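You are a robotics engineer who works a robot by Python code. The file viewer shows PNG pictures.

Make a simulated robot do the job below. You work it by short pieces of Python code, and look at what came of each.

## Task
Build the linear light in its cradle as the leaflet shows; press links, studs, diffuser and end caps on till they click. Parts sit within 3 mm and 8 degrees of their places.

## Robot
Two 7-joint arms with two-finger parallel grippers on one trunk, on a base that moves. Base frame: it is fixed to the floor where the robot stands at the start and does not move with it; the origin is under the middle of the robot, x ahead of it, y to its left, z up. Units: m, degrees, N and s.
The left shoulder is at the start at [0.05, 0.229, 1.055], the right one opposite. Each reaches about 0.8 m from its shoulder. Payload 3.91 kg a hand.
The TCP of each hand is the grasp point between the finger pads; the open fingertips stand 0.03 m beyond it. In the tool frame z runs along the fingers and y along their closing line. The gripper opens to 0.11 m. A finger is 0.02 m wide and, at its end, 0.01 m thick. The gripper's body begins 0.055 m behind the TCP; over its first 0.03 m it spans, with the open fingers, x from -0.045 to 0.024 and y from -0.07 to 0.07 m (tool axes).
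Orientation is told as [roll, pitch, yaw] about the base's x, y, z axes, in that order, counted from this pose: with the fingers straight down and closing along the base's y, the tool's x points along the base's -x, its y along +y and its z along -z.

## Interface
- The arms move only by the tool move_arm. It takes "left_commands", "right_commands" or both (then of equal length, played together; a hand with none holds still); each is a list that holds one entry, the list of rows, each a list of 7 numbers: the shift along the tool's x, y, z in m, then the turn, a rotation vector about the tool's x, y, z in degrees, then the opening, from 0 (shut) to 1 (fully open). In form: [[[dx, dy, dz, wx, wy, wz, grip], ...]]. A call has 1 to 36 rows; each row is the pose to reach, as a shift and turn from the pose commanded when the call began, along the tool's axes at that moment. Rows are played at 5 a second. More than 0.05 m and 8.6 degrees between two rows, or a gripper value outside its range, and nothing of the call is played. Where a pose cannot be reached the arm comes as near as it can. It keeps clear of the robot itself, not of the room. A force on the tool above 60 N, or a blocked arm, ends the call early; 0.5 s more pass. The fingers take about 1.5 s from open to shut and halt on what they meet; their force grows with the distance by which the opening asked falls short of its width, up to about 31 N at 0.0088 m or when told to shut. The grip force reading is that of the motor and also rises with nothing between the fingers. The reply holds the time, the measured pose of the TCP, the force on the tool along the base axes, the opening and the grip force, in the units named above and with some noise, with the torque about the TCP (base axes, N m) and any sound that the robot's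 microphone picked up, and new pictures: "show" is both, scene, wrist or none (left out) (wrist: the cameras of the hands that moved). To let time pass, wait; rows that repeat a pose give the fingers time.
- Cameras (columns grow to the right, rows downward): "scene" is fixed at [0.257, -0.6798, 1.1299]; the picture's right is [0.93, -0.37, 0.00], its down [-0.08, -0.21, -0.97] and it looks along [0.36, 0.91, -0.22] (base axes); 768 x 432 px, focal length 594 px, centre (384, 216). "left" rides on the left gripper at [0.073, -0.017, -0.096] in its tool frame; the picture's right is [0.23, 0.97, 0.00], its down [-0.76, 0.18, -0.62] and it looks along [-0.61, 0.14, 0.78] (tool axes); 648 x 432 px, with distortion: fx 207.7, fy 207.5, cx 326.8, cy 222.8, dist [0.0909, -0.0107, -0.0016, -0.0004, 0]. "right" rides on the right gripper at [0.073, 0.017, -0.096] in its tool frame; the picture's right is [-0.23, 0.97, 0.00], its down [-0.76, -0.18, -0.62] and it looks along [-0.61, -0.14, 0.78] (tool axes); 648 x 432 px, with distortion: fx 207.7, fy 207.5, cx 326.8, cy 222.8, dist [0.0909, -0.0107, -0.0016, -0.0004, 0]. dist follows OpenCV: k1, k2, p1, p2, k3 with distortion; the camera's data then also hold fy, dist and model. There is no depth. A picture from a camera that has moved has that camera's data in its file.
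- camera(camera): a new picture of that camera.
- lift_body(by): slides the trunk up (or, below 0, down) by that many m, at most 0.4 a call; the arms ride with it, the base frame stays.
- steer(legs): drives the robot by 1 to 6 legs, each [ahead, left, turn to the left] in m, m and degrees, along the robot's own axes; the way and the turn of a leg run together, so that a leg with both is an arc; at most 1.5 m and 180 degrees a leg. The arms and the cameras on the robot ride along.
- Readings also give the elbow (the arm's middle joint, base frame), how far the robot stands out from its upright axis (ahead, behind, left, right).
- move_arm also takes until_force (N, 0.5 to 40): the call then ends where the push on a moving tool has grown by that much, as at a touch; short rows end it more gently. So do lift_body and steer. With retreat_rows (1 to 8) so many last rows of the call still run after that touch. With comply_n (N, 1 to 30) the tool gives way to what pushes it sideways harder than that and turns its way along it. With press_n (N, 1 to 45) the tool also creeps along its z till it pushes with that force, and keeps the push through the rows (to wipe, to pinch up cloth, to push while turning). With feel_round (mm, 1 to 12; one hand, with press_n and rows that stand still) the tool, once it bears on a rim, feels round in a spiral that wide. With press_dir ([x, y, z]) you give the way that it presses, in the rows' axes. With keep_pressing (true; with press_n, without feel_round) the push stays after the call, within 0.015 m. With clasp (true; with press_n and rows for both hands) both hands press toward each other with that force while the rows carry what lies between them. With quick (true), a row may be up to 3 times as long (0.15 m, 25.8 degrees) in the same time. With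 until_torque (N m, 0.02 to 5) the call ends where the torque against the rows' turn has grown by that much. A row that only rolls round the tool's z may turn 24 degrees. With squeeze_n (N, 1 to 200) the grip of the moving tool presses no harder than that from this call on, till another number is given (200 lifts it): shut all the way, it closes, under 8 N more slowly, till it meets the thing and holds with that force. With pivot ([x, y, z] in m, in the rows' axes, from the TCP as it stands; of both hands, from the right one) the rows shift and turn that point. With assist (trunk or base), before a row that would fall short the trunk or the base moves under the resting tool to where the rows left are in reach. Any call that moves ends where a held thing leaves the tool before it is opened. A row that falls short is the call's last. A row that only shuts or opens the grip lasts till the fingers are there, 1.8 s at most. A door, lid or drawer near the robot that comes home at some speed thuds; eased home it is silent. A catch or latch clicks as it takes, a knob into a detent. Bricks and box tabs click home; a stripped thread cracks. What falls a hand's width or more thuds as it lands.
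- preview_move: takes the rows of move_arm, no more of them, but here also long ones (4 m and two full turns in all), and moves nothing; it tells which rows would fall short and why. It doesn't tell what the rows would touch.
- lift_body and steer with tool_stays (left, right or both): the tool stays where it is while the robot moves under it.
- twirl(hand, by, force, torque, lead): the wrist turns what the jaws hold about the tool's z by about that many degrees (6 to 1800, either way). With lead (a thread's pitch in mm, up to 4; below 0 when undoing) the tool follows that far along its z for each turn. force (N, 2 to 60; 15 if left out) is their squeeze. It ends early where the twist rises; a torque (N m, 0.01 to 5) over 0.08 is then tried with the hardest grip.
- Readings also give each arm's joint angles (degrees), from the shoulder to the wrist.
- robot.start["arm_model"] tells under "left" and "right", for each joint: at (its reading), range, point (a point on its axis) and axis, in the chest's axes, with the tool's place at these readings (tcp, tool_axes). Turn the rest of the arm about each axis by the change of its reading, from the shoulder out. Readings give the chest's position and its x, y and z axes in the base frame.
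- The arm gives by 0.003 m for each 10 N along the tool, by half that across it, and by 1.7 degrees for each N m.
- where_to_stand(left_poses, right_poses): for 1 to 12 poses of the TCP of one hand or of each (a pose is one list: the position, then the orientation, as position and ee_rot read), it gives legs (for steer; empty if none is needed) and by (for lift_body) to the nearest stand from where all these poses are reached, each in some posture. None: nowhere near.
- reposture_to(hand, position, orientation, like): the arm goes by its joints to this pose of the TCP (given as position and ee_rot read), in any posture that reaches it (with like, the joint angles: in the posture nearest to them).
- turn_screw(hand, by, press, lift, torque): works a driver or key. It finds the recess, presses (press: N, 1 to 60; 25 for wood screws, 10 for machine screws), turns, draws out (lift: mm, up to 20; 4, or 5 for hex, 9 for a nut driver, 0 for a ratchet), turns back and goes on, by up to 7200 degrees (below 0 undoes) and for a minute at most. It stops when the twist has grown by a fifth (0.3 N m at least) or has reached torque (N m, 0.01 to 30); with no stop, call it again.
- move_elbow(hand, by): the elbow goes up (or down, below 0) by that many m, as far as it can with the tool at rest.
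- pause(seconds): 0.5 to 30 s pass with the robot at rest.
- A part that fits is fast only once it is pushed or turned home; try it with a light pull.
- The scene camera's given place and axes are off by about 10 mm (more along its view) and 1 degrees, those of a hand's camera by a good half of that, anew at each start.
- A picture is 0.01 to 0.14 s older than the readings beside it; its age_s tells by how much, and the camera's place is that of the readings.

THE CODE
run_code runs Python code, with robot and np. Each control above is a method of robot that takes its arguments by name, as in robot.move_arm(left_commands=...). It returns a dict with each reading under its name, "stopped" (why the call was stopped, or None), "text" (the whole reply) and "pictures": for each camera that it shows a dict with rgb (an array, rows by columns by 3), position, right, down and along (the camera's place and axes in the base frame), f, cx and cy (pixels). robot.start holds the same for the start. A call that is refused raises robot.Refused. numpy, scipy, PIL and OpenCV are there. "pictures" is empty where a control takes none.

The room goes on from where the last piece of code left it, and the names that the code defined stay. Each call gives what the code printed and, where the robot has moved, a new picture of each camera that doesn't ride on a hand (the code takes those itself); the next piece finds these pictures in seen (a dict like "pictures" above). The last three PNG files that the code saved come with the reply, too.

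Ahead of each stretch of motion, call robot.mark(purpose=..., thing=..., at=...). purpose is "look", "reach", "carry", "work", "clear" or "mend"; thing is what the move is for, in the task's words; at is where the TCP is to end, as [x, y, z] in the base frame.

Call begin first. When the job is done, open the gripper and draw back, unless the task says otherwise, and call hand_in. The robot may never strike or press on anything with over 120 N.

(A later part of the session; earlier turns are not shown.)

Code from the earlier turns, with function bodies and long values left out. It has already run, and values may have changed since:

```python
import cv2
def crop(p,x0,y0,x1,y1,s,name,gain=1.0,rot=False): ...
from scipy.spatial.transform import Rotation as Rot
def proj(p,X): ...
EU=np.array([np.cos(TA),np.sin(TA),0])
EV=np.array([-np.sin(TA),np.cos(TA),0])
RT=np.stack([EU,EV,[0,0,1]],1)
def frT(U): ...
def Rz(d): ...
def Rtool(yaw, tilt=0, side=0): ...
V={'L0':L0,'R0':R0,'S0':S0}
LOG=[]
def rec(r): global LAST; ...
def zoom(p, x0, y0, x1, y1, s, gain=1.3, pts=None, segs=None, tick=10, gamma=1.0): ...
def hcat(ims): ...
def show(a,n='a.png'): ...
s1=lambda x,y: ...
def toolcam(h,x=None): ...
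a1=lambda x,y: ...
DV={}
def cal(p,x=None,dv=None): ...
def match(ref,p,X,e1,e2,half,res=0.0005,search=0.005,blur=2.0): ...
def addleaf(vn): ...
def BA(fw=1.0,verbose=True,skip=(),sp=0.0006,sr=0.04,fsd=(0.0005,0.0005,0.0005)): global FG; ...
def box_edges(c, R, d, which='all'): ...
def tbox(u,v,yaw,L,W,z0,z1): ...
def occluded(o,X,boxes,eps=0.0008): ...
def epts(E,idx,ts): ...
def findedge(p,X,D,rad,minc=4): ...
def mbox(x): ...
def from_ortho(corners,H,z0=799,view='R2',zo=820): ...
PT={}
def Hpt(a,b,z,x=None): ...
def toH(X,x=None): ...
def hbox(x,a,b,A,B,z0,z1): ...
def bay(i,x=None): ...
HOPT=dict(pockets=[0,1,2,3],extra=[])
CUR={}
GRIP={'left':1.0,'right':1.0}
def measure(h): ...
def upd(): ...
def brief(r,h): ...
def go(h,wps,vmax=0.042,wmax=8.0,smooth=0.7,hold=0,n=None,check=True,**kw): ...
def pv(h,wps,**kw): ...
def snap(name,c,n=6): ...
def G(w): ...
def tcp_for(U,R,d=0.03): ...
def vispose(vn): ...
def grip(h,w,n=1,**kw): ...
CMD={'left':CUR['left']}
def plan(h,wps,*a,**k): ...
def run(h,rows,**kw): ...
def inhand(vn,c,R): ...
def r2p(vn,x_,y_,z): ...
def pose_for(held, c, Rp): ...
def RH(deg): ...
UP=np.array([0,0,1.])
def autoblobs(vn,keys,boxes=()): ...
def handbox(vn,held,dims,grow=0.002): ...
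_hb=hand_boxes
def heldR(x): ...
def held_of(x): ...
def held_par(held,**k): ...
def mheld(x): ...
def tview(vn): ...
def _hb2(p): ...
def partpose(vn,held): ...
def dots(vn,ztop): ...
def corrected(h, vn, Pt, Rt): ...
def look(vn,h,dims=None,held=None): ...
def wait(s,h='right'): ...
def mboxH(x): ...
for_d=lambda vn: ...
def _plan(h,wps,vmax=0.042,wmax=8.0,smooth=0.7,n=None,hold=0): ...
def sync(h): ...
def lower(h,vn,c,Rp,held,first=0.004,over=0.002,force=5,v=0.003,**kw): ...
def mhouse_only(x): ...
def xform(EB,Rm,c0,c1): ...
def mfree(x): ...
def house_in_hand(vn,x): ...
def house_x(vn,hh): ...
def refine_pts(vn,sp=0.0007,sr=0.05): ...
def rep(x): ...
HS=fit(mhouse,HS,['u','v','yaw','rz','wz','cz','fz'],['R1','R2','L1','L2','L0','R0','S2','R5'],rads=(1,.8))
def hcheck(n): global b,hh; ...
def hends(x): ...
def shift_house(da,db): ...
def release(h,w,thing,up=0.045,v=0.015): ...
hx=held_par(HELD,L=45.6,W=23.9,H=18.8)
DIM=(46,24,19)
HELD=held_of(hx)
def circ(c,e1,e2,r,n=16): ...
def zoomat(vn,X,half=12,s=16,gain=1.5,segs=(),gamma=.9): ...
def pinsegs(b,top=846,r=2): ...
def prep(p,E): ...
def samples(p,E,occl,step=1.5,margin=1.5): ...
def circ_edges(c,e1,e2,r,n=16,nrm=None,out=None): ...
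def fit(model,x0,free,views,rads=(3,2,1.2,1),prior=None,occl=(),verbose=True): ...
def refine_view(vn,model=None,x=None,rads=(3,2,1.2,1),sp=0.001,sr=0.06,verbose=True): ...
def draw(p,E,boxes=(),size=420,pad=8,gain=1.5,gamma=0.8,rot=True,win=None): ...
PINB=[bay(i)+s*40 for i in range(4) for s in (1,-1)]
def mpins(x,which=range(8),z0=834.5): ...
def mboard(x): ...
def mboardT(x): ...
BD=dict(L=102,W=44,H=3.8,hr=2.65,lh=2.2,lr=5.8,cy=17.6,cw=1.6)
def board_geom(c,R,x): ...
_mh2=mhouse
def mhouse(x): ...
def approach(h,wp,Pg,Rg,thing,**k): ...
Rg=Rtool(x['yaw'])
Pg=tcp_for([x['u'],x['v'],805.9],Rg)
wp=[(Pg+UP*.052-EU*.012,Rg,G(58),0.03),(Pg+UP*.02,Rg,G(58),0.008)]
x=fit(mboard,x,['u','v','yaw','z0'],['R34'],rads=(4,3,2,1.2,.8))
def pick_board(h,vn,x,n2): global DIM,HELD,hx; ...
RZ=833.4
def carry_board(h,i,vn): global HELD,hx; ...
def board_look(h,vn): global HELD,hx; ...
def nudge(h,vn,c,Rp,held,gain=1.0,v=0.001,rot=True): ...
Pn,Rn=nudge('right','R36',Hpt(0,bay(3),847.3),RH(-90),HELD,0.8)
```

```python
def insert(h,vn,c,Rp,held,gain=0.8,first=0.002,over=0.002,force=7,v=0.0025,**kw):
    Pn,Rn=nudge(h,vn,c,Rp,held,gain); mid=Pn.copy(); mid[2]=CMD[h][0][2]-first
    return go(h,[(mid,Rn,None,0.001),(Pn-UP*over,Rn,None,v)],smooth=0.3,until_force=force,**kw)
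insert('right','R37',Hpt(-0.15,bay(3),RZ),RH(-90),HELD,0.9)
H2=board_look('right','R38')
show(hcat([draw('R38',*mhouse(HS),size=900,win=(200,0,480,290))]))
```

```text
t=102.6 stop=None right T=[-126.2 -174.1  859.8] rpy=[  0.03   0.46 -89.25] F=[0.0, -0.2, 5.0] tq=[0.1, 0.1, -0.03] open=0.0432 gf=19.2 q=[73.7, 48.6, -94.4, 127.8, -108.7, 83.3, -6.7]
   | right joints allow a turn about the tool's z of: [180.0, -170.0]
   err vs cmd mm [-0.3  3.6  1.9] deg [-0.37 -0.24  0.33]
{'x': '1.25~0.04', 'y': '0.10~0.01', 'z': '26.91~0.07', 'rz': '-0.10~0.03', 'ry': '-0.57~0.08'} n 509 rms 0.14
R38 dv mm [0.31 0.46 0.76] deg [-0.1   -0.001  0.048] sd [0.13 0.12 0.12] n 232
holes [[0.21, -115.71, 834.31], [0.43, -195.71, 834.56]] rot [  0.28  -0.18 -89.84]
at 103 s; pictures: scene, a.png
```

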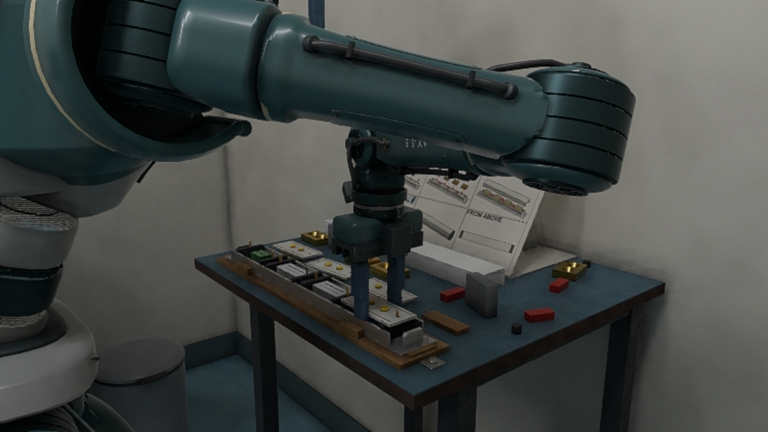

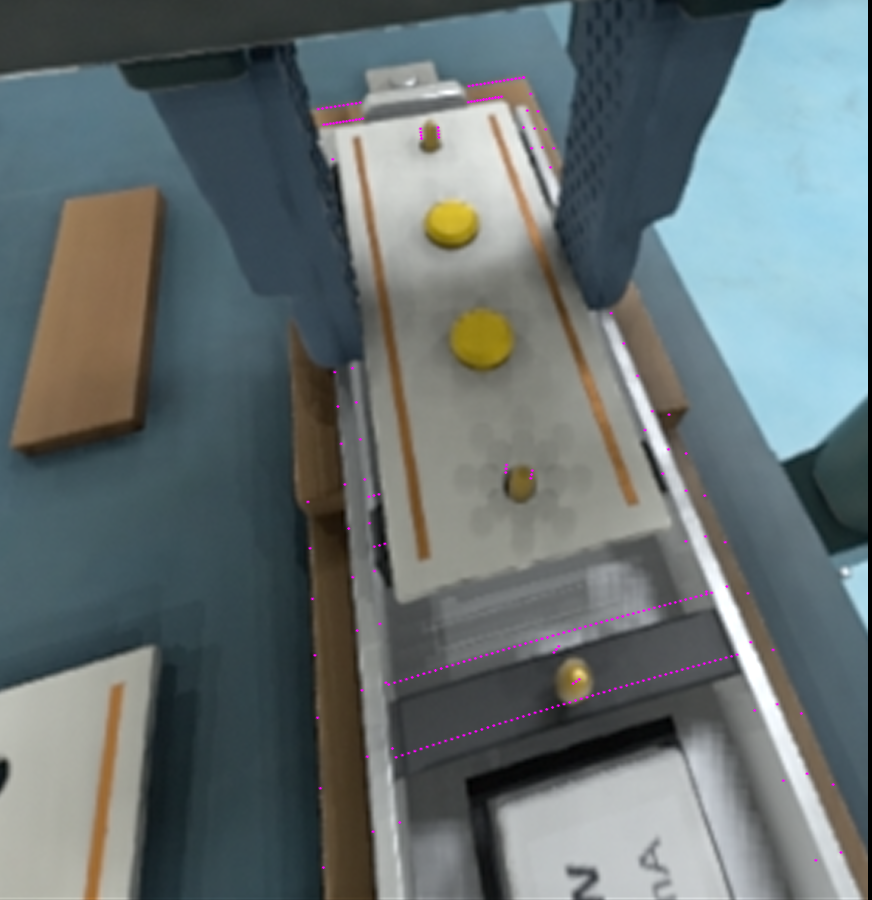

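```python
release('right',54,'LED board',up=0.04)
BOARDS={}
def add_board(i):
    HOPT['extra'].append(lambda:hbox(HS,0,bay(i),44.5,102.5,833.4,837.3)); BOARDS[i]=dict(a=0,b=bay(i),yaw=-90)
add_board(3)
def mhouse_nc(x):
    E,B=_mh2(x); E=E[:-4]
    for i in HOPT['pins']: E+=mpins(x,[i],838 if i//2 in BOARDS else 834.5)[0]
    return E,B
def coarse(vn,model=None,x=None,R=0.003):
    E,B=(model or mhouse_nc)(x or HS); p=cal(vn,dv=np.zeros(6)); idx,ts=samples(p,E,B); X,D=epts(prep(p,E),idx,ts)
    im=cv2.GaussianBlur(p['rgb'].astype(np.float32),(0,0),0.8); gx=cv2.Sobel(im,cv2.CV_32F,1,0,ksize=1);gy=cv2.Sobel(im,cv2.CV_32F,0,1,ksize=1)
    q=proj(p,X); t=proj(p,X+D*1e-4)-q; t/=np.linalg.norm(t,axis=1,keepdims=True); n=np.c_[-t[:,1],t[:,0]]; best=[]
    for du in np.arange(-R,R+1e-6,.0005):
        for dv in np.arange(-R,R+1e-6,.0005):
            for dz in (-.001,0,.001):
                d=EU*du+EV*dv+UP*dz; q=proj(p,X-d).astype(np.float32)[None]
                g=np.linalg.norm(cv2.remap(gx,q[...,0],q[...,1],cv2.INTER_LINEAR)[0]*n[:,:1]+cv2.remap(gy,q[...,0],q[...,1],cv2.INTER_LINEAR)[0]*n[:,1:],axis=1)
                best.append((np.sqrt(np.minimum(g,40)).mean()-0.01*(d@d)*1e6/4,tuple(d)))
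    DV[vn]=np.r_[max(best)[1],0,0,0]
def locate(vn,model=None,**k):
    coarse(vn,model); refine_view(vn,model or mhouse_nc,rads=(2,1.2,1),sp=0.0015,sr=0.08,**k)
def scene_house(vn,x=None,**k):
    V[vn]['occl']=sum([_hb(cal({**V['R0' if h=='right' else 'L0'],**{a:b for a,b in LOG[-1][1][h].items()},'open':LAST[h+'_opening']})) for h in ('left','right')],[])
    return fit(mhouse_nc,x or HS,['u','v','yaw'],[vn],rads=(2,1.2,1),**k)
snap('R39','right'); snap('S39','scene')
locate('R39'); xs=scene_house('S39'); print('HS',HS['u'],HS['v'],HS['yaw'])
keep=dict(HOPT); kb=dict(BOARDS); BOARDS.clear(); HOPT['extra']=HOPT['extra'][:4]
fit(mhouse_nc,HS,['u','v','yaw'],['S33'],rads=(2,1.2,1)); HOPT['extra']=HOPT['extra'][:2]; fit(mhouse_nc,HS,['u','v','yaw'],['S23'],rads=(2,1.2,1))
HOPT.update(keep); BOARDS.update(kb)
show(draw('R39',*mhouse_nc(HS),size=900,win=(200,0,480,290))); show(draw('S39',*mhouse_nc(xs),size=1400,gain=2),'b.png')
```

```text
t=103.6 stop=None right T=[-126.2 -174.3  859.8] rpy=[  0.03   0.47 -89.24] F=[0.1, 0.2, -0.8] tq=[-0.02, -0.01, 0.02] open=0.0541 gf=0.0 q=[73.7, 48.7, -94.4, 127.9, -108.7, 83.3, -6.7]
   | left_mean force: [-0.06, -0.16, 0.34]
   | right_mean force: [0.08, 0.11, 0.39]
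   | right joints allow a turn about the tool's z of: [180.0, -170.0]
   err vs cmd mm [-0.3  3.4  1.9] deg [-0.35 -0.23  0.34]
t=104.9 stop=None right T=[-126.6 -175.4  899.1] rpy=[  0.09   0.42 -89.25] F=[0.3, 0.1, 0.2] tq=[-0.01, -0.02, 0.05] open=0.0541 gf=0.0 q=[77.6, 49.5, -90.7, 130.4, -102.7, 87.1, -6.2]
   | right joints allow a turn about the tool's z of: [180.0, -160.0]
   err vs cmd mm [-0.7  2.4  1.2] deg [-0.41 -0.29  0.33]
R39 dv mm [-0.85 -0.56 -0.31] deg [-0.052  0.009  0.086] sd [0.23 0.18 0.2 ] n 215
{'u': '-128.35~0.07', 'v': '-18.12~0.11', 'yaw': '0.71~0.04'} n 446 rms 0.21
HS -128.17756175743287 -16.288231715614163 0.7530258807530166
{'u': '-128.33~0.07', 'v': '-17.48~0.09', 'yaw': '0.68~0.03'} n 561 rms 0.2
{'u': '-128.44~0.07', 'v': '-17.45~0.09', 'yaw': '0.63~0.03'} n 561 rms 0.19
at 105 s; pictures: scene, a.png, b.png
```

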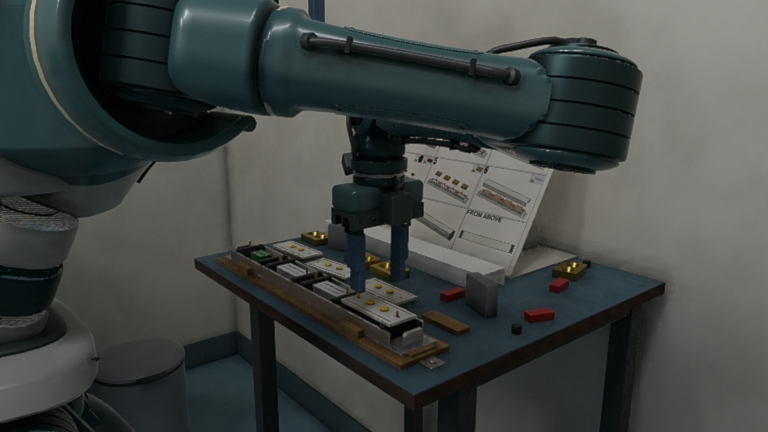

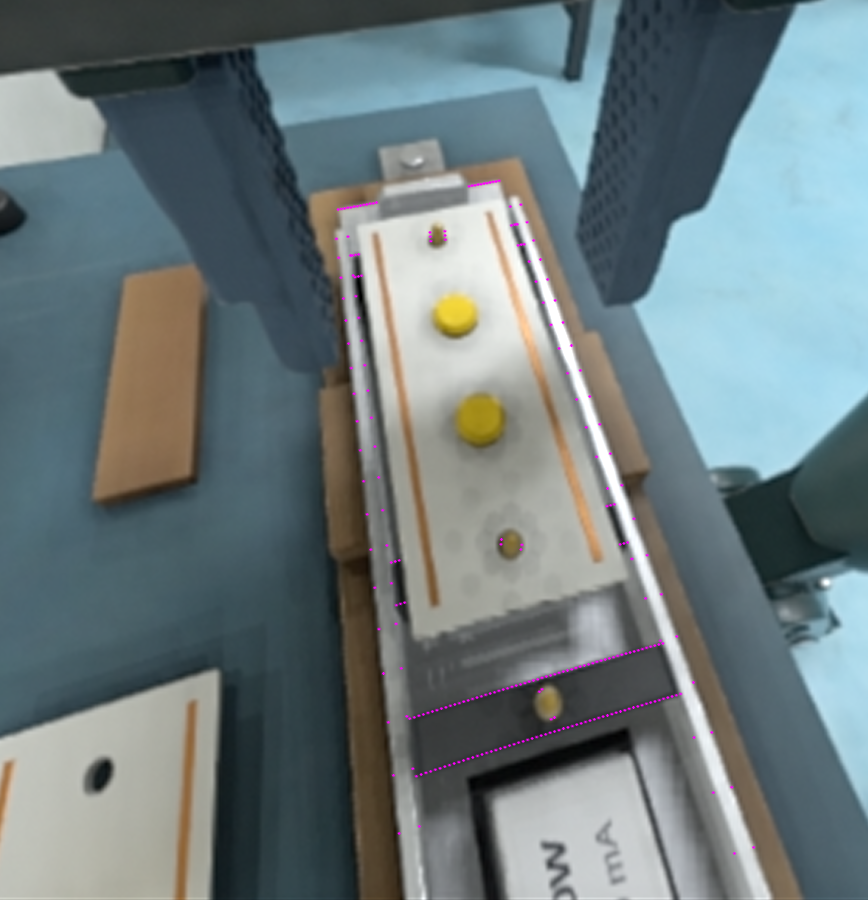

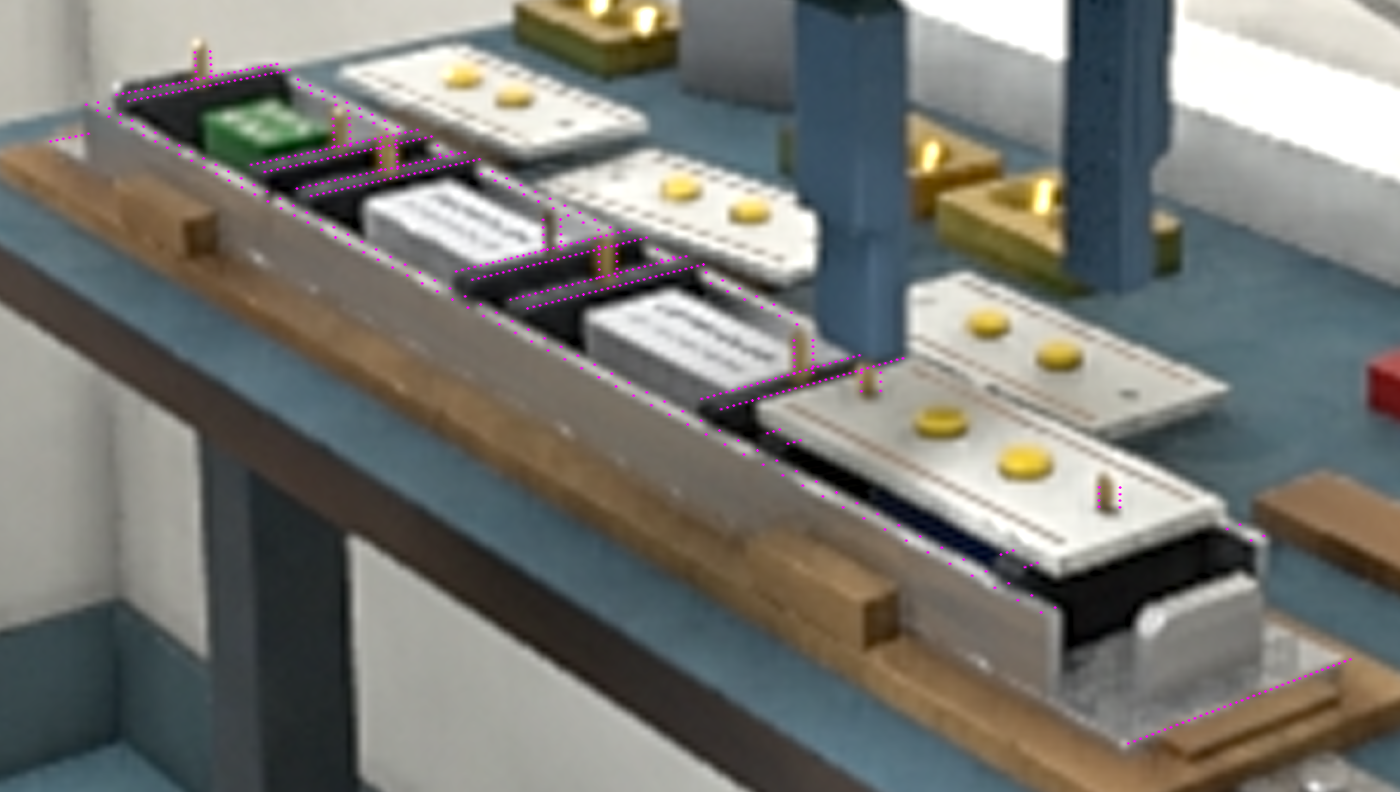

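```python
def mboardH(x): return board_geom(Hpt(x['a'],x['b'],x['z0']),RH(x['yaw']),x)
def check_board(i,vs):
    x=fit(mboardH,dict(BOARDS[i],z0=833.6,**BD),['a','b','yaw','z0'],vs,rads=(2,1.2,.8),occl=[hbox(HS,0,PINB[k],4.6,4.6,833,846) for k in (2*i,2*i+1)]); BOARDS[i].update({k:x[k] for k in ('a','b','yaw')}); return x
check_board(3,['R39'])
def board_look(h,vn):
    global HELD,hx
    snap(vn,h)
    hx=fit(mboardT,hx,['x','y','z','rz','ry'],[tview(vn)],rads=(2,1.2,.8),prior=dict(ry=.5)); HELD=held_of(hx)
    V[vn]['occl']=[handbox(vn,HELD,DIM,0.004)]; locate(vn,mwork)
    P,R=vispose(vn); c=P+R@HELD[0]; Rp=R@HELD[1]; H2=np.array([toH(c+Rp[:,0]*s*.04) for s in (-1,1)]); print('holes',H2.round(2).tolist(),'rot',partpose(vn,HELD)[1].round(2)); return H2
def mwork(x):
    E,B=mhouse_nc(x)
    for i,b in BOARDS.items():
        e,_=board_geom(Hpt(b['a'],b['b'],833.6,x),RH(b['yaw']),BD); E=E+[k for k in e if len(k)==4]
    return E,B
CMD['right']=vispose('R39')
x=PT['b2']; Rg=Rtool(x['yaw']); Pg=tcp_for([x['u'],x['v'],805.9],Rg)
wp=[(Pg+UP*.055-EU*.012,Rg,G(58),0.035),(Pg+UP*.02,Rg,G(58),0.008)]
approach('right',wp,Pg,Rg,'LED board')
snap('R40','right'); x=fit(mboard,x,['u','v','yaw','z0'],['R40'],rads=(5,3,2,1.2,.8))
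assert np.hypot(x['u']-PT['b2']['u'],x['v']-PT['b2']['v'])<3.5
show(draw('R40',*mboard(x),size=500,pad=45))
pick_board('right','R40',x,'R41')
carry_board('right',2,'R42')
show(hcat([draw('R42',*mwork(HS),size=900,win=(200,0,480,290)),draw(tview('R42'),*mboardT(hx),size=900,pad=15)]),'b.png')
```

```text
{'a': '0.21~0.02', 'b': '-157.88~0.04', 'yaw': '-89.89~0.03', 'z0': '833.89~0.09'} n 457 rms 0.17
11 every row is in reach
t=107.4 stop=None right T=[-40.2 -79.4 854.5] rpy=[ -0.44   0.43 -89.57] F=[0.6, 0.8, 0.0] tq=[0.02, -0.03, 0.02] open=0.058 gf=0.0 q=[74.9, 26.8, -91.4, 101.0, -104.3, 84.3, -12.0]
   | right joints allow a turn about the tool's z of: [200.0, -160.0]
   err vs cmd mm [-0.5 -0.3 -1.4] deg [ 0.43  0.45 -0.45]
{'u': '-40.68~0.02', 'v': '-78.63~0.04', 'yaw': '-89.36~0.03', 'z0': '807.29~0.07'} n 496 rms 0.16
t=108.8 stop=None right T=[-40.1 -79.3 835.1] rpy=[  0.28  -0.07 -89.16] F=[0.5, 0.9, -0.4] tq=[0.03, 0.01, -0.04] open=0.0549 gf=0.1 q=[73.3, 26.2, -93.0, 100.1, -106.9, 82.7, -12.0]
   | right joints allow a turn about the tool's z of: [200.0, -160.0]
   err vs cmd mm [ 0.4 -0.4 -2.1] deg [ 0.38  0.09 -0.24]
t=109.9 stop=None right T=[-41.2 -79.6 836.5] rpy=[  0.24  -0.09 -89.13] F=[0.8, 0.0, -0.3] tq=[0.05, 0.0, -0.03] open=0.0433 gf=18.5 q=[73.4, 26.2, -92.9, 100.2, -106.8, 82.8, -12.0]
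   | left_mean force: [-0.18, 0.0, 0.27]
   | right_mean force: [0.0, -0.02, 0.34]
   | right joints allow a turn about the tool's z of: [200.0, -160.0]
   err vs cmd mm [-0.7 -0.8 -0.7] deg [ 0.36  0.13 -0.21]
{'u': '-41.01~0.01', 'v': '-79.80~0.03', 'yaw': '-89.18~0.03', 'z0': '808.15~0.05'} n 478 rms 0.15
{'x': np.float64(0.54), 'y': np.float64(0.1), 'z': np.float64(28.48), 'rx': np.float64(0.27), 'ry': np.float64(0.08), 'rz': np.float64(0.09)}
12 every row is in reach
t=112.6 stop=None right T=[-127.   -67.5  879.8] rpy=[  0.27  -0.1  -89.19] F=[-0.1, 0.2, 0.9] tq=[-0.03, 0.0, 0.04] open=0.0433 gf=18.4 q=[75.9, 26.4, -92.6, 118.5, -105.5, 88.4, 5.3]
   | right joints allow a turn about the tool's z of: [180.0, -180.0]
   err vs cmd mm [0.7 1.8 1.4] deg [-0.02 -0.01 -0.04]
{'x': '0.72~0.03', 'y': '0.03~0.02', 'z': '28.06~0.08', 'rz': '0.02~0.03', 'ry': '0.42~0.08'} n 509 rms 0.17
R42 dv mm [1.2  0.3  0.24] deg [ 0.018 -0.011  0.081] sd [0.2  0.16 0.18] n 197
holes [[1.28, -10.33, 852.02], [1.46, -90.33, 851.54]] rot [  0.06   0.35 -89.87]
at 113 s; pictures: scene, a.png, b.png
```

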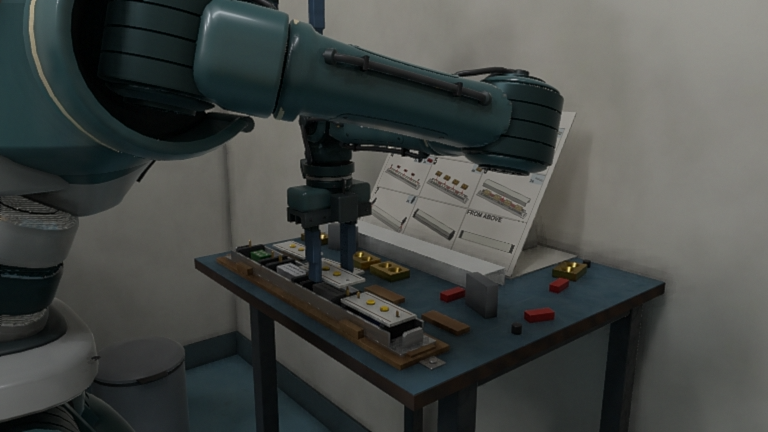

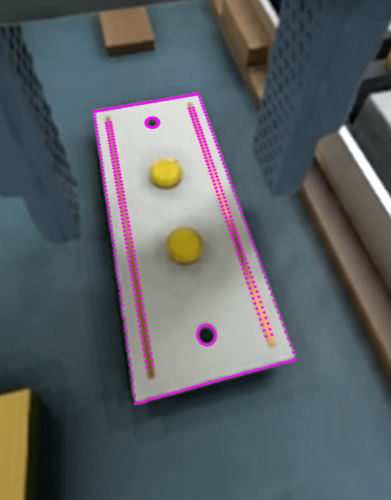

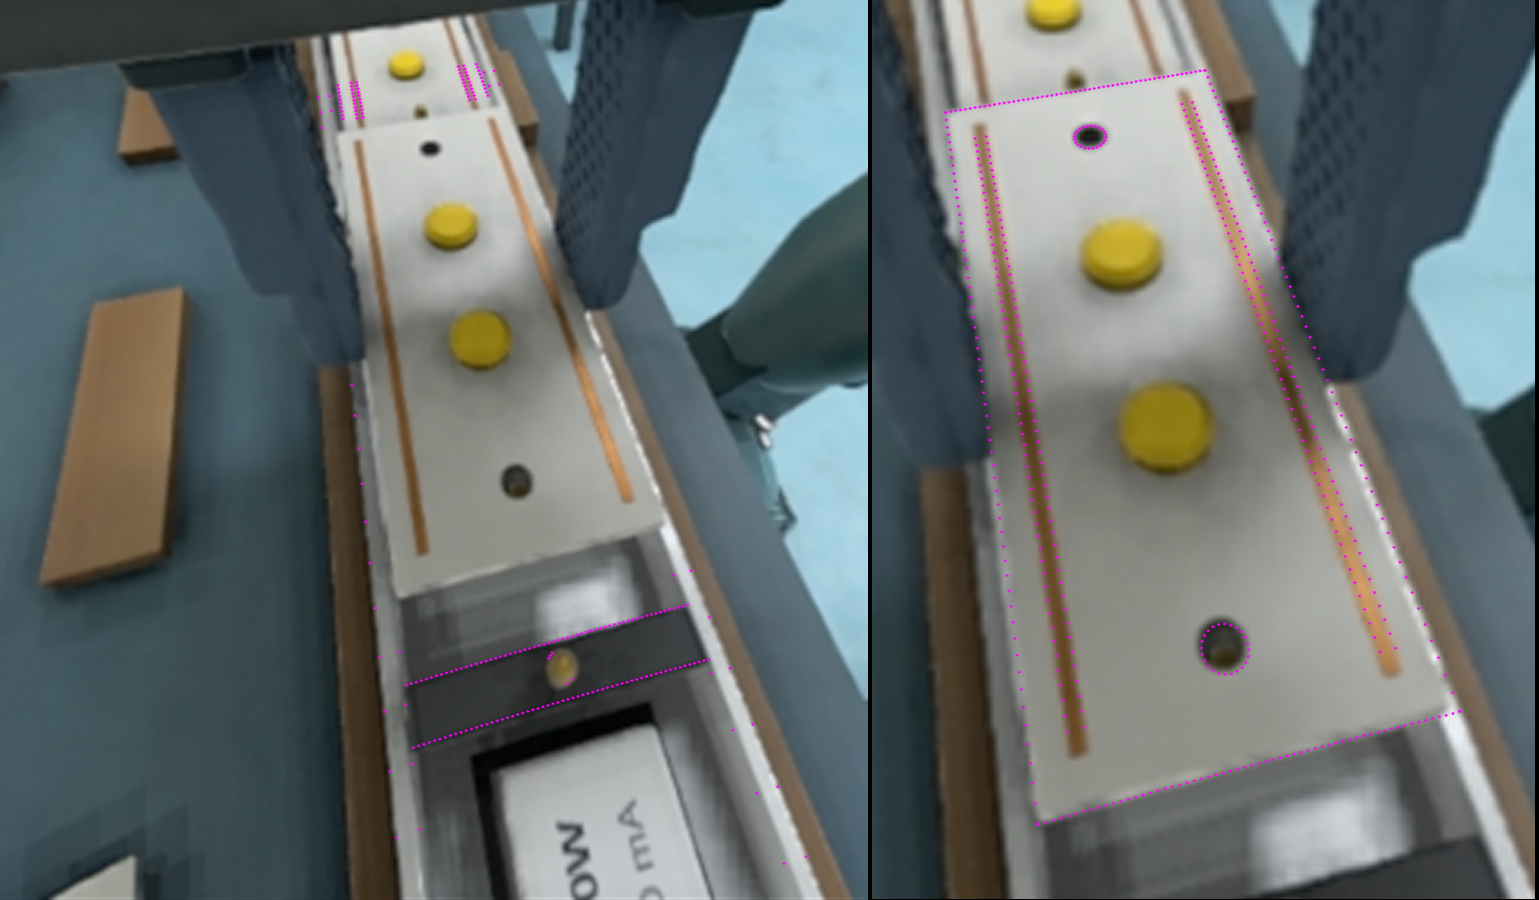

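```python
def seat_board(h,i,vn,n):
    yaw=-90 if h=='right' else 90; c=h[0].upper()
    Pn,Rn=nudge(h,vn,Hpt(0,bay(i),847.5),RH(yaw),HELD,0.85)
    go(h,[(Pn,Rn,None)],vmax=0.0015)
    H2=board_look(h,c+str(n)); e=H2[np.argsort(-H2[:,1]),:2]-[[0,bay(i)+40],[0,bay(i)-40]]
    if np.abs(e).max()>1.2: print('not yet',e); return False
    insert(h,c+str(n),Hpt(0,bay(i),RZ),RH(yaw),HELD,0.7)
    H2=board_look(h,c+str(n+1)); show(draw(c+str(n+1),*mwork(HS),size=900,win=(190,0,480,290)))
    return H2[:,2].max()<835.3
ok=seat_board('right',2,'R42',43); print(ok)
```

```text
t=113.7 stop=None right T=[-127.2  -68.6  875.1] rpy=[ -0.08  -0.59 -89.11] F=[0.0, 0.1, -0.3] tq=[0.0, 0.01, -0.03] open=0.0433 gf=18.8 q=[75.6, 26.4, -93.0, 118.3, -105.7, 88.4, 5.2]
   | right joints allow a turn about the tool's z of: [180.0, -180.0]
   err vs cmd mm [1.6 2.4 1. ] deg [-0.23  0.3   0.15]
{'x': '0.73~0.03', 'y': '0.04~0.01', 'z': '28.05~0.08', 'rz': '0.03~0.03', 'ry': '0.49~0.08'} n 509 rms 0.17
R43 dv mm [-0.17 -0.3   0.79] deg [ 0.023 -0.004  0.006] sd [0.2  0.15 0.16] n 197
holes [[0.08, -11.83, 847.68], [0.3, -91.83, 847.72]] rot [ -0.28  -0.03 -89.84]
t=116.4 stop=stopped in row 10 (right hand): the force on the tool changed by as much as was asked; the commanded pose now lies on the row's line, as far along as the tool got right T=[-128.2  -68.6  861.4] rpy=[  0.1   -0.43 -89.38] F=[-0.7, 0.2, 1.0] tq=[0.05, -0.01, 0.02] open=0.0433 gf=18.4 q=[74.3, 26.4, -94.2, 117.6, -107.7, 87.2, 5.1]
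   | right joints allow a turn about the tool's z of: [180.0, -180.0]
   | stopped in row 10 (right hand): the force on the tool changed by as much as was asked; the commanded pose now lies on the row's line, as far along as the tool got
   err vs cmd mm [0.9 2.9 3.6] deg [-0.08  0.31 -0.  ]
{'x': '0.46~0.04', 'y': '0.08~0.01', 'z': '28.62~0.08', 'rz': '0.01~0.03', 'ry': '0.05~0.08'} n 508 rms 0.15
R44 dv mm [ 0.97 -0.19  1.14] deg [ 0.051 -0.015  0.035] sd [0.17 0.13 0.14] n 239
holes [[0.64, -12.36, 833.84], [0.51, -92.36, 834.32]] rot [ -0.14  -0.34 -90.09]
True
at 116 s; pictures: scene, a.png
```

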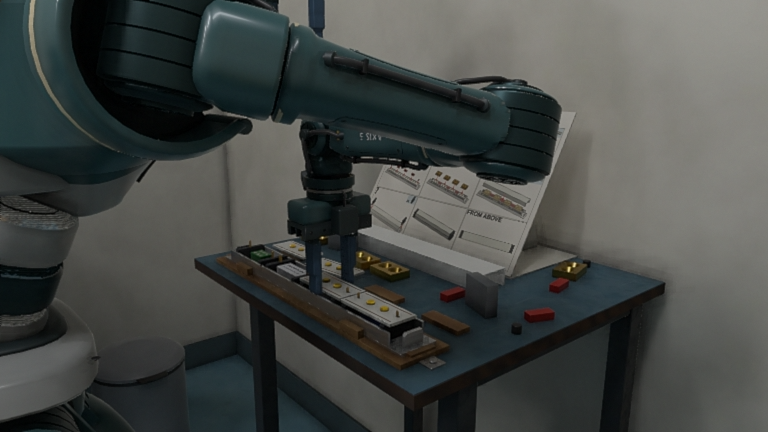

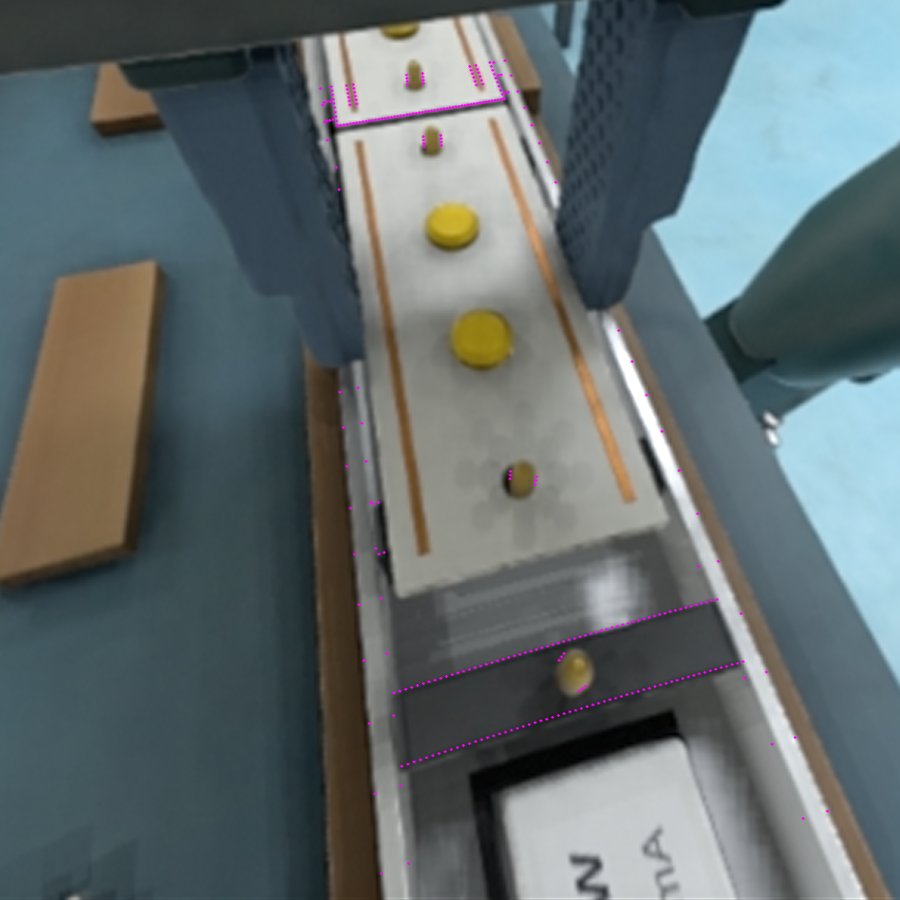

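```python
def open_then(h,w,thing,vn=None,up=0.035):
    if vn: CMD[h]=(vispose(vn)[0],vispose(vn)[1])
    Pc,Rc=CMD[h]; robot.mark(purpose='clear',thing=thing,at=list(Pc+UP*up)); r=grip(h,w); assert abs(r[h+'_opening']*1000-w)<1.5
    return [(Pc+UP*up,Rc,None,0.02)]
wp=open_then('right',54,'LED board','R44'); add_board(2); BOARDS[2].update(a=0.5,b=-52.4)
x=PT['b1']; Rg=Rtool(x['yaw']); Pg=tcp_for([x['u'],x['v'],805.9],Rg)
wp+=[(Pg+UP*.055-EU*.012,Rg,G(58),0.035),(Pg+UP*.02,Rg,G(58),0.008)]
approach('right',wp,Pg,Rg,'LED board')
snap('R45','right'); x=fit(mboard,x,['u','v','yaw','z0'],['R45'],rads=(6,4,3,2,1.2,.8))
assert np.hypot(x['u']-PT['b1']['u'],x['v']-PT['b1']['v'])<3.5
show(draw('R45',*mboard(x),size=500,pad=45))
pick_board('right','R45',x,'R46')
carry_board('right',1,'R47')
show(hcat([draw('R47',*mwork(HS),size=900,win=(200,0,480,290)),draw(tview('R47'),*mboardT(hx),size=900,pad=15)]),'b.png')
```

```text
t=117.0 stop=None right T=[-128.1  -69.2  861.7] rpy=[  0.19  -0.44 -89.44] F=[0.0, -0.4, -0.2] tq=[-0.03, -0.02, 0.04] open=0.0541 gf=0.1 q=[74.2, 26.6, -94.2, 117.9, -107.8, 87.2, 5.1]
   | left_mean force: [0.13, 0.09, 0.12]
   | right_mean force: [0.03, 0.29, 0.56]
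   | right joints allow a turn about the tool's z of: [180.0, -180.0]
   err vs cmd mm [-1.  -0.3 -1. ] deg [-0.06 -0.06 -0.11]
13 every row is in reach
t=120.1 stop=None right T=[-40.   53.8 855.5] rpy=[  0.24   0.04 -81.53] F=[-0.3, 0.1, -0.1] tq=[-0.05, 0.0, 0.01] open=0.0578 gf=0.0 q=[75.9, 2.5, -92.4, 80.8, -103.6, 84.8, -15.9]
   | right joints allow a turn about the tool's z of: [210.0, -150.0]
   err vs cmd mm [ 1.2 -1.7 -0.4] deg [ 0.08 -0.23 -0.31]
{'u': '-40.44~0.01', 'v': '55.50~0.03', 'yaw': '-81.46~0.03', 'z0': '806.90~0.07'} n 496 rms 0.16
t=121.3 stop=None right T=[-41.5  56.6 834.9] rpy=[ -0.1   -0.33 -81.37] F=[-0.5, -1.0, -0.9] tq=[0.0, -0.02, -0.05] open=0.0547 gf=0.1 q=[74.0, 1.5, -93.8, 78.3, -104.8, 83.2, -16.8]
   | right joints allow a turn about the tool's z of: [210.0, -150.0]
   err vs cmd mm [ 0.2 -0.4 -0.9] deg [-0.3  -0.21 -0.23]
t=122.3 stop=None right T=[-40.9  56.1 834.9] rpy=[ -0.47   0.02 -81.44] F=[-0.4, -0.3, 0.1] tq=[0.02, 0.02, -0.02] open=0.043 gf=19.6 q=[74.0, 1.6, -93.7, 78.3, -104.5, 83.1, -17.1]
   | left_mean force: [0.24, 0.18, -0.11]
   | right_mean force: [-0.03, 0.02, -0.11]
   | right joints allow a turn about the tool's z of: [210.0, -150.0]
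   err vs cmd mm [ 0.7 -0.9 -0.9] deg [-0.    0.21 -0.3 ]
{'u': '-40.34~0.01', 'v': '55.86~0.03', 'yaw': '-81.26~0.03', 'z0': '807.10~0.06'} n 477 rms 0.16
{'x': np.float64(-0.26), 'y': np.float64(0.09), 'z': np.float64(27.68), 'rx': np.float64(-0.41), 'ry': np.float64(-0.03), 'rz': np.float64(-0.15)}
12 every row is in reach
t=125.0 stop=None right T=[-130.8   35.5  876.3] rpy=[ -0.04  -0.08 -89.15] F=[1.4, -0.5, -1.1] tq=[0.01, 0.01, -0.05] open=0.043 gf=18.9 q=[75.9, 6.8, -92.7, 102.9, -104.5, 88.9, 9.1]
   | right joints allow a turn about the tool's z of: [170.0, -180.0]
   err vs cmd mm [-2.  -0.9 -1.3] deg [-0.11 -0.37  0.25]
{'x': '0.23~0.03', 'y': '0.11~0.02', 'z': '27.48~0.07', 'rz': '-0.13~0.03', 'ry': '-0.02~0.08'} n 509 rms 0.16
R47 dv mm [0.76 0.41 0.86] deg [-0.024 -0.008  0.068] sd [0.2  0.16 0.16] n 208
holes [[-1.75, 92.03, 849.79], [-1.37, 12.04, 849.89]] rot [  0.41  -0.07 -89.72]
at 125 s; pictures: scene, a.png, b.png
```

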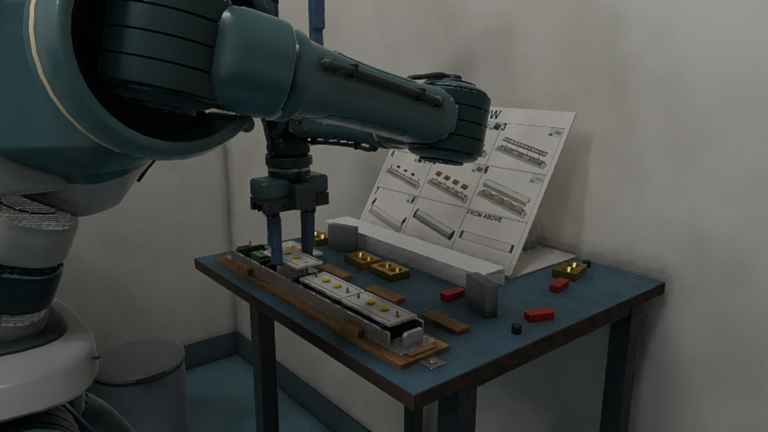

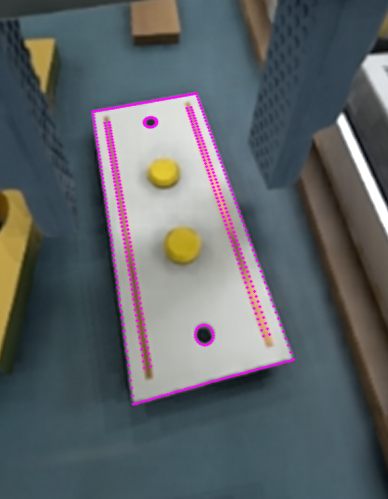

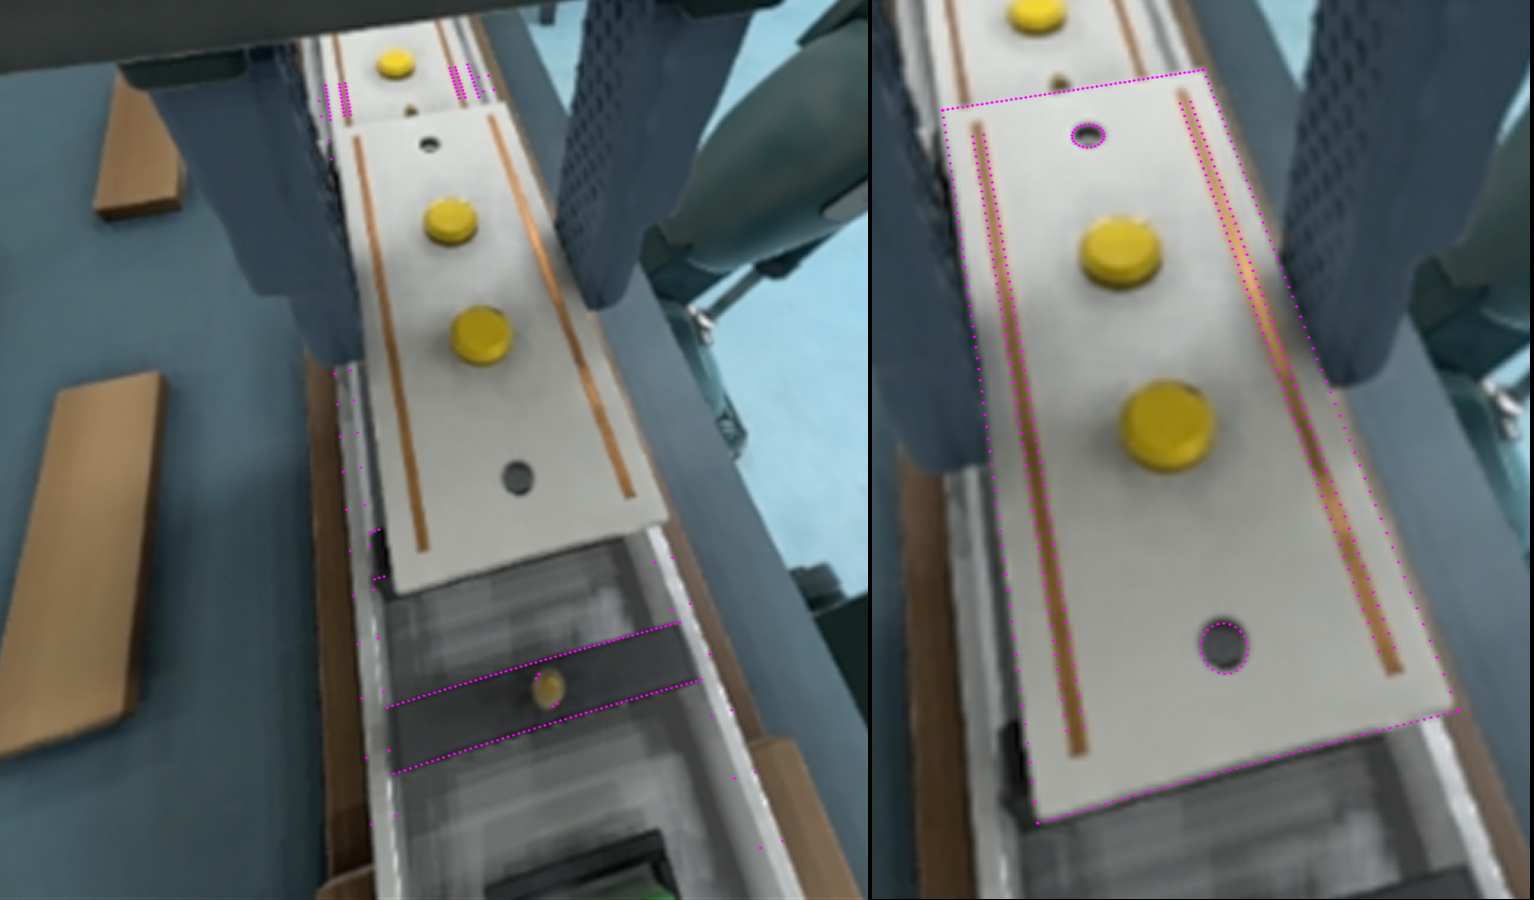

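```python
ok=seat_board('right',1,'R47',48); print(ok)
```

```text
t=125.8 stop=None right T=[-129.3   36.1  875.2] rpy=[ -0.47   0.31 -89.75] F=[0.2, 0.8, -0.6] tq=[0.0, -0.02, 0.0] open=0.043 gf=19.6 q=[75.6, 7.0, -92.7, 102.5, -104.5, 88.5, 9.1]
   | right joints allow a turn about the tool's z of: [170.0, -180.0]
   err vs cmd mm [-2.  -0.8 -0.1] deg [ 0.22 -0.28 -0.12]
{'x': '0.30~0.03', 'y': '0.11~0.02', 'z': '27.47~0.07', 'rz': '-0.15~0.03', 'ry': '-0.09~0.08'} n 509 rms 0.16
R48 dv mm [-0.95  0.35 -0.13] deg [0.002 0.017 0.095] sd [0.19 0.16 0.16] n 187
holes [[-0.58, 92.76, 847.78], [-0.98, 12.76, 847.46]] rot [ -0.01   0.23 -90.29]
t=128.2 stop=None right T=[-127.7   35.7  860.9] rpy=[ -0.33   0.04 -89.45] F=[-0.7, -0.6, 4.5] tq=[-0.02, -0.15, -0.11] open=0.043 gf=19.9 q=[74.5, 6.7, -94.0, 101.1, -105.8, 87.4, 8.1]
   | right joints allow a turn about the tool's z of: [180.0, -180.0]
   err vs cmd mm [-1.  -1.1  1.8] deg [ 0.11 -0.41 -0.01]
{'x': '0.24~0.03', 'y': '0.10~0.01', 'z': '27.38~0.07', 'rz': '-0.14~0.03', 'ry': '-0.20~0.07'} n 509 rms 0.15
R49 dv mm [-1.2   0.65  0.48] deg [-0.001  0.03   0.105] sd [0.17 0.13 0.15] n 200
holes [[0.48, 92.69, 833.91], [0.52, 12.69, 834.12]] rot [  0.12  -0.15 -89.97]
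True
at 128 s; pictures: scene, a.png
```

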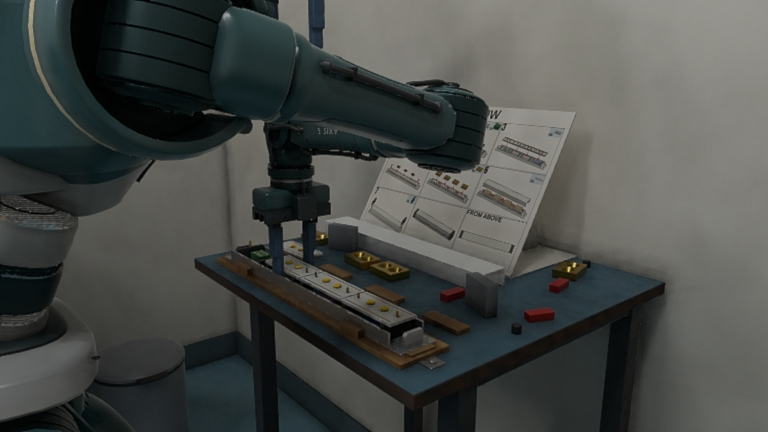

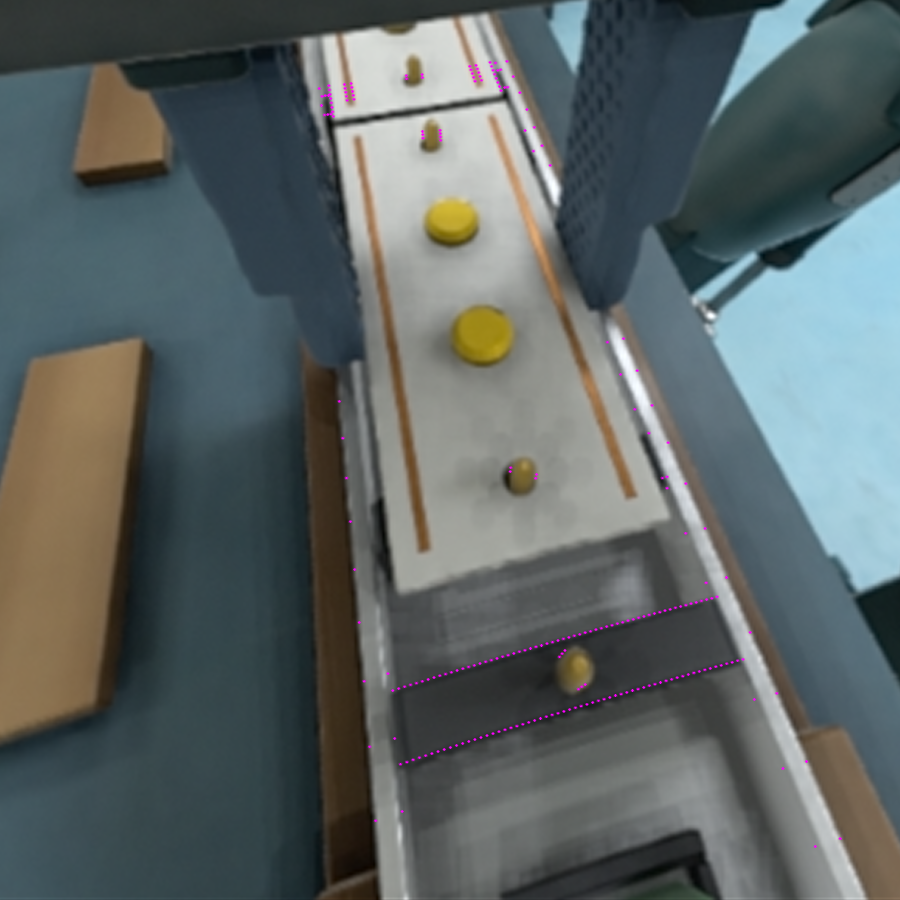

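```python
def pad(rows,n): return rows+[rows[-1]]*(n-len(rows))
def go2(wl,wr,preview=True,**kw):
    a=plan('left',wl); b=plan('right',wr); n=max(len(a),len(b)); a=plan('left',wl,n=n); b=plan('right',wr,n=n) if len(b)>n-4 else pad(b,n)
    r=robot.preview_move(left_commands=[a],right_commands=[b]); print(n,r['text']); assert 'every row' in r['text']
    r=rec(robot.move_arm(left_commands=[a],right_commands=[b],**kw)); upd()
    for h,rows in (('left',a),('right',b)):
        GRIP[h]=rows[-1][6]; P,R=CMD[h]; CMD[h]=(P+R@rows[-1][:3],R@Rot.from_rotvec(rows[-1][3:6],degrees=True).as_matrix()); brief(r,h); print('   err',((CUR[h][0]-CMD[h][0])@RT*1e3).round(1))
        if r['stopped']: sync(h)
    return r
wr=open_then('right',54,'LED board','R49'); add_board(1); BOARDS[1].update(a=0.45,b=52.6)
x=PT['linkA']; Rk=Rtool(x['yaw']-90); Pk=tcp_for([x['u'],x['v'],803.5],Rk)
wr+=[(Pk+UP*.07-EU*.02,Rk,G(52)),(Pk+UP*.05,Rk,G(52),0.01)]
CMD['left']=vispose('L23')
x=PT['b0']; Rg=Rtool(x['yaw']+180); Pg=tcp_for([x['u'],x['v'],805.9],Rg)
wl=[(frT([-60,170,1090]),Rtool(40),G(90)),(Pg+UP*.075-EU*.008,Rg,G(58)),(Pg+UP*.05,Rg,G(58),0.015),(Pg+UP*.025,Rg,G(58),0.007)]
robot.mark(purpose='reach',thing='LED board',at=list(Pg))
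go2(wl,wr)
snap('L50','left');snap('R50','right');snap('S50','scene')
crop(V['L50'],0,0,648,432,2,'b.png',1.2,rot=True);crop(V['R50'],0,0,648,432,2,'c.png',1.4,rot=True)
x=fit(mboard,x,['u','v','yaw','z0'],['L50'],rads=(6,4,3,2,1.2,.8)); print(PT['b0'])
show(draw('L50',*mboard(x),size=800,pad=45))
```

```text
t=129.1 stop=None right T=[-127.6   35.7  860.8] rpy=[ -0.27   0.02 -89.43] F=[-0.1, 0.4, -0.5] tq=[0.03, 0.0, 0.0] open=0.0539 gf=0.0 q=[74.5, 6.7, -94.0, 101.3, -105.8, 87.4, 8.2]
   | left_mean force: [-0.31, -0.26, -0.24]
   | right_mean force: [-0.15, 0.13, 0.0]
   | right joints allow a turn about the tool's z of: [180.0, -180.0]
   err vs cmd mm [ 0.7 -0.5 -0.6] deg [-0.03 -0.01 -0.07]
19 every row is in reach
t=133.2 stop=None left T=[-35.9 184.8 860.4] rpy=[-0.21  0.01 92.91] F=[-0.5, 0.3, 0.3] tq=[0.01, -0.01, 0.03] open=0.0582 gf=0.0 q=[88.6, 45.4, -106.9, 105.0, -95.9, 72.9, -29.8]
   | left joints allow a turn about the tool's z of: [140.0, -200.0]
   | right joints allow a turn about the tool's z of: [200.0, -140.0]
   err [ 0.6 -0.2 -0.5]
t=133.2 stop=None right T=[  40.1 -146.3  879.8] rpy=[ -0.08  -0.02 -89.82] F=[-0.4, 0.0, 0.1] tq=[0.04, -0.01, 0.01] open=0.0521 gf=0.0 q=[78.7, 32.4, -88.9, 89.3, -99.5, 85.2, -29.6]
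   | left joints allow a turn about the tool's z of: [140.0, -200.0]
   | right joints allow a turn about the tool's z of: [200.0, -140.0]
   err [ 1.   0.1 -3.7]
{'u': '-37.35~0.02', 'v': '186.01~0.04', 'yaw': '-87.08~0.03', 'z0': '807.11~0.07'} n 491 rms 0.12
{'u': np.float64(-36.49215979856656), 'v': np.float64(184.99290466540168), 'yaw': np.float64(-86.8938944404504), 'L': 102.1, 'W': 44, 'z0': 807.4, 'H': 3.8, 'hr': 2.55, 'lh': 2.5, 'lr': 5.8, 'cy': 17.05, 'cw': 1.75}
at 133 s; pictures: scene, b.png, c.png, a.png
```

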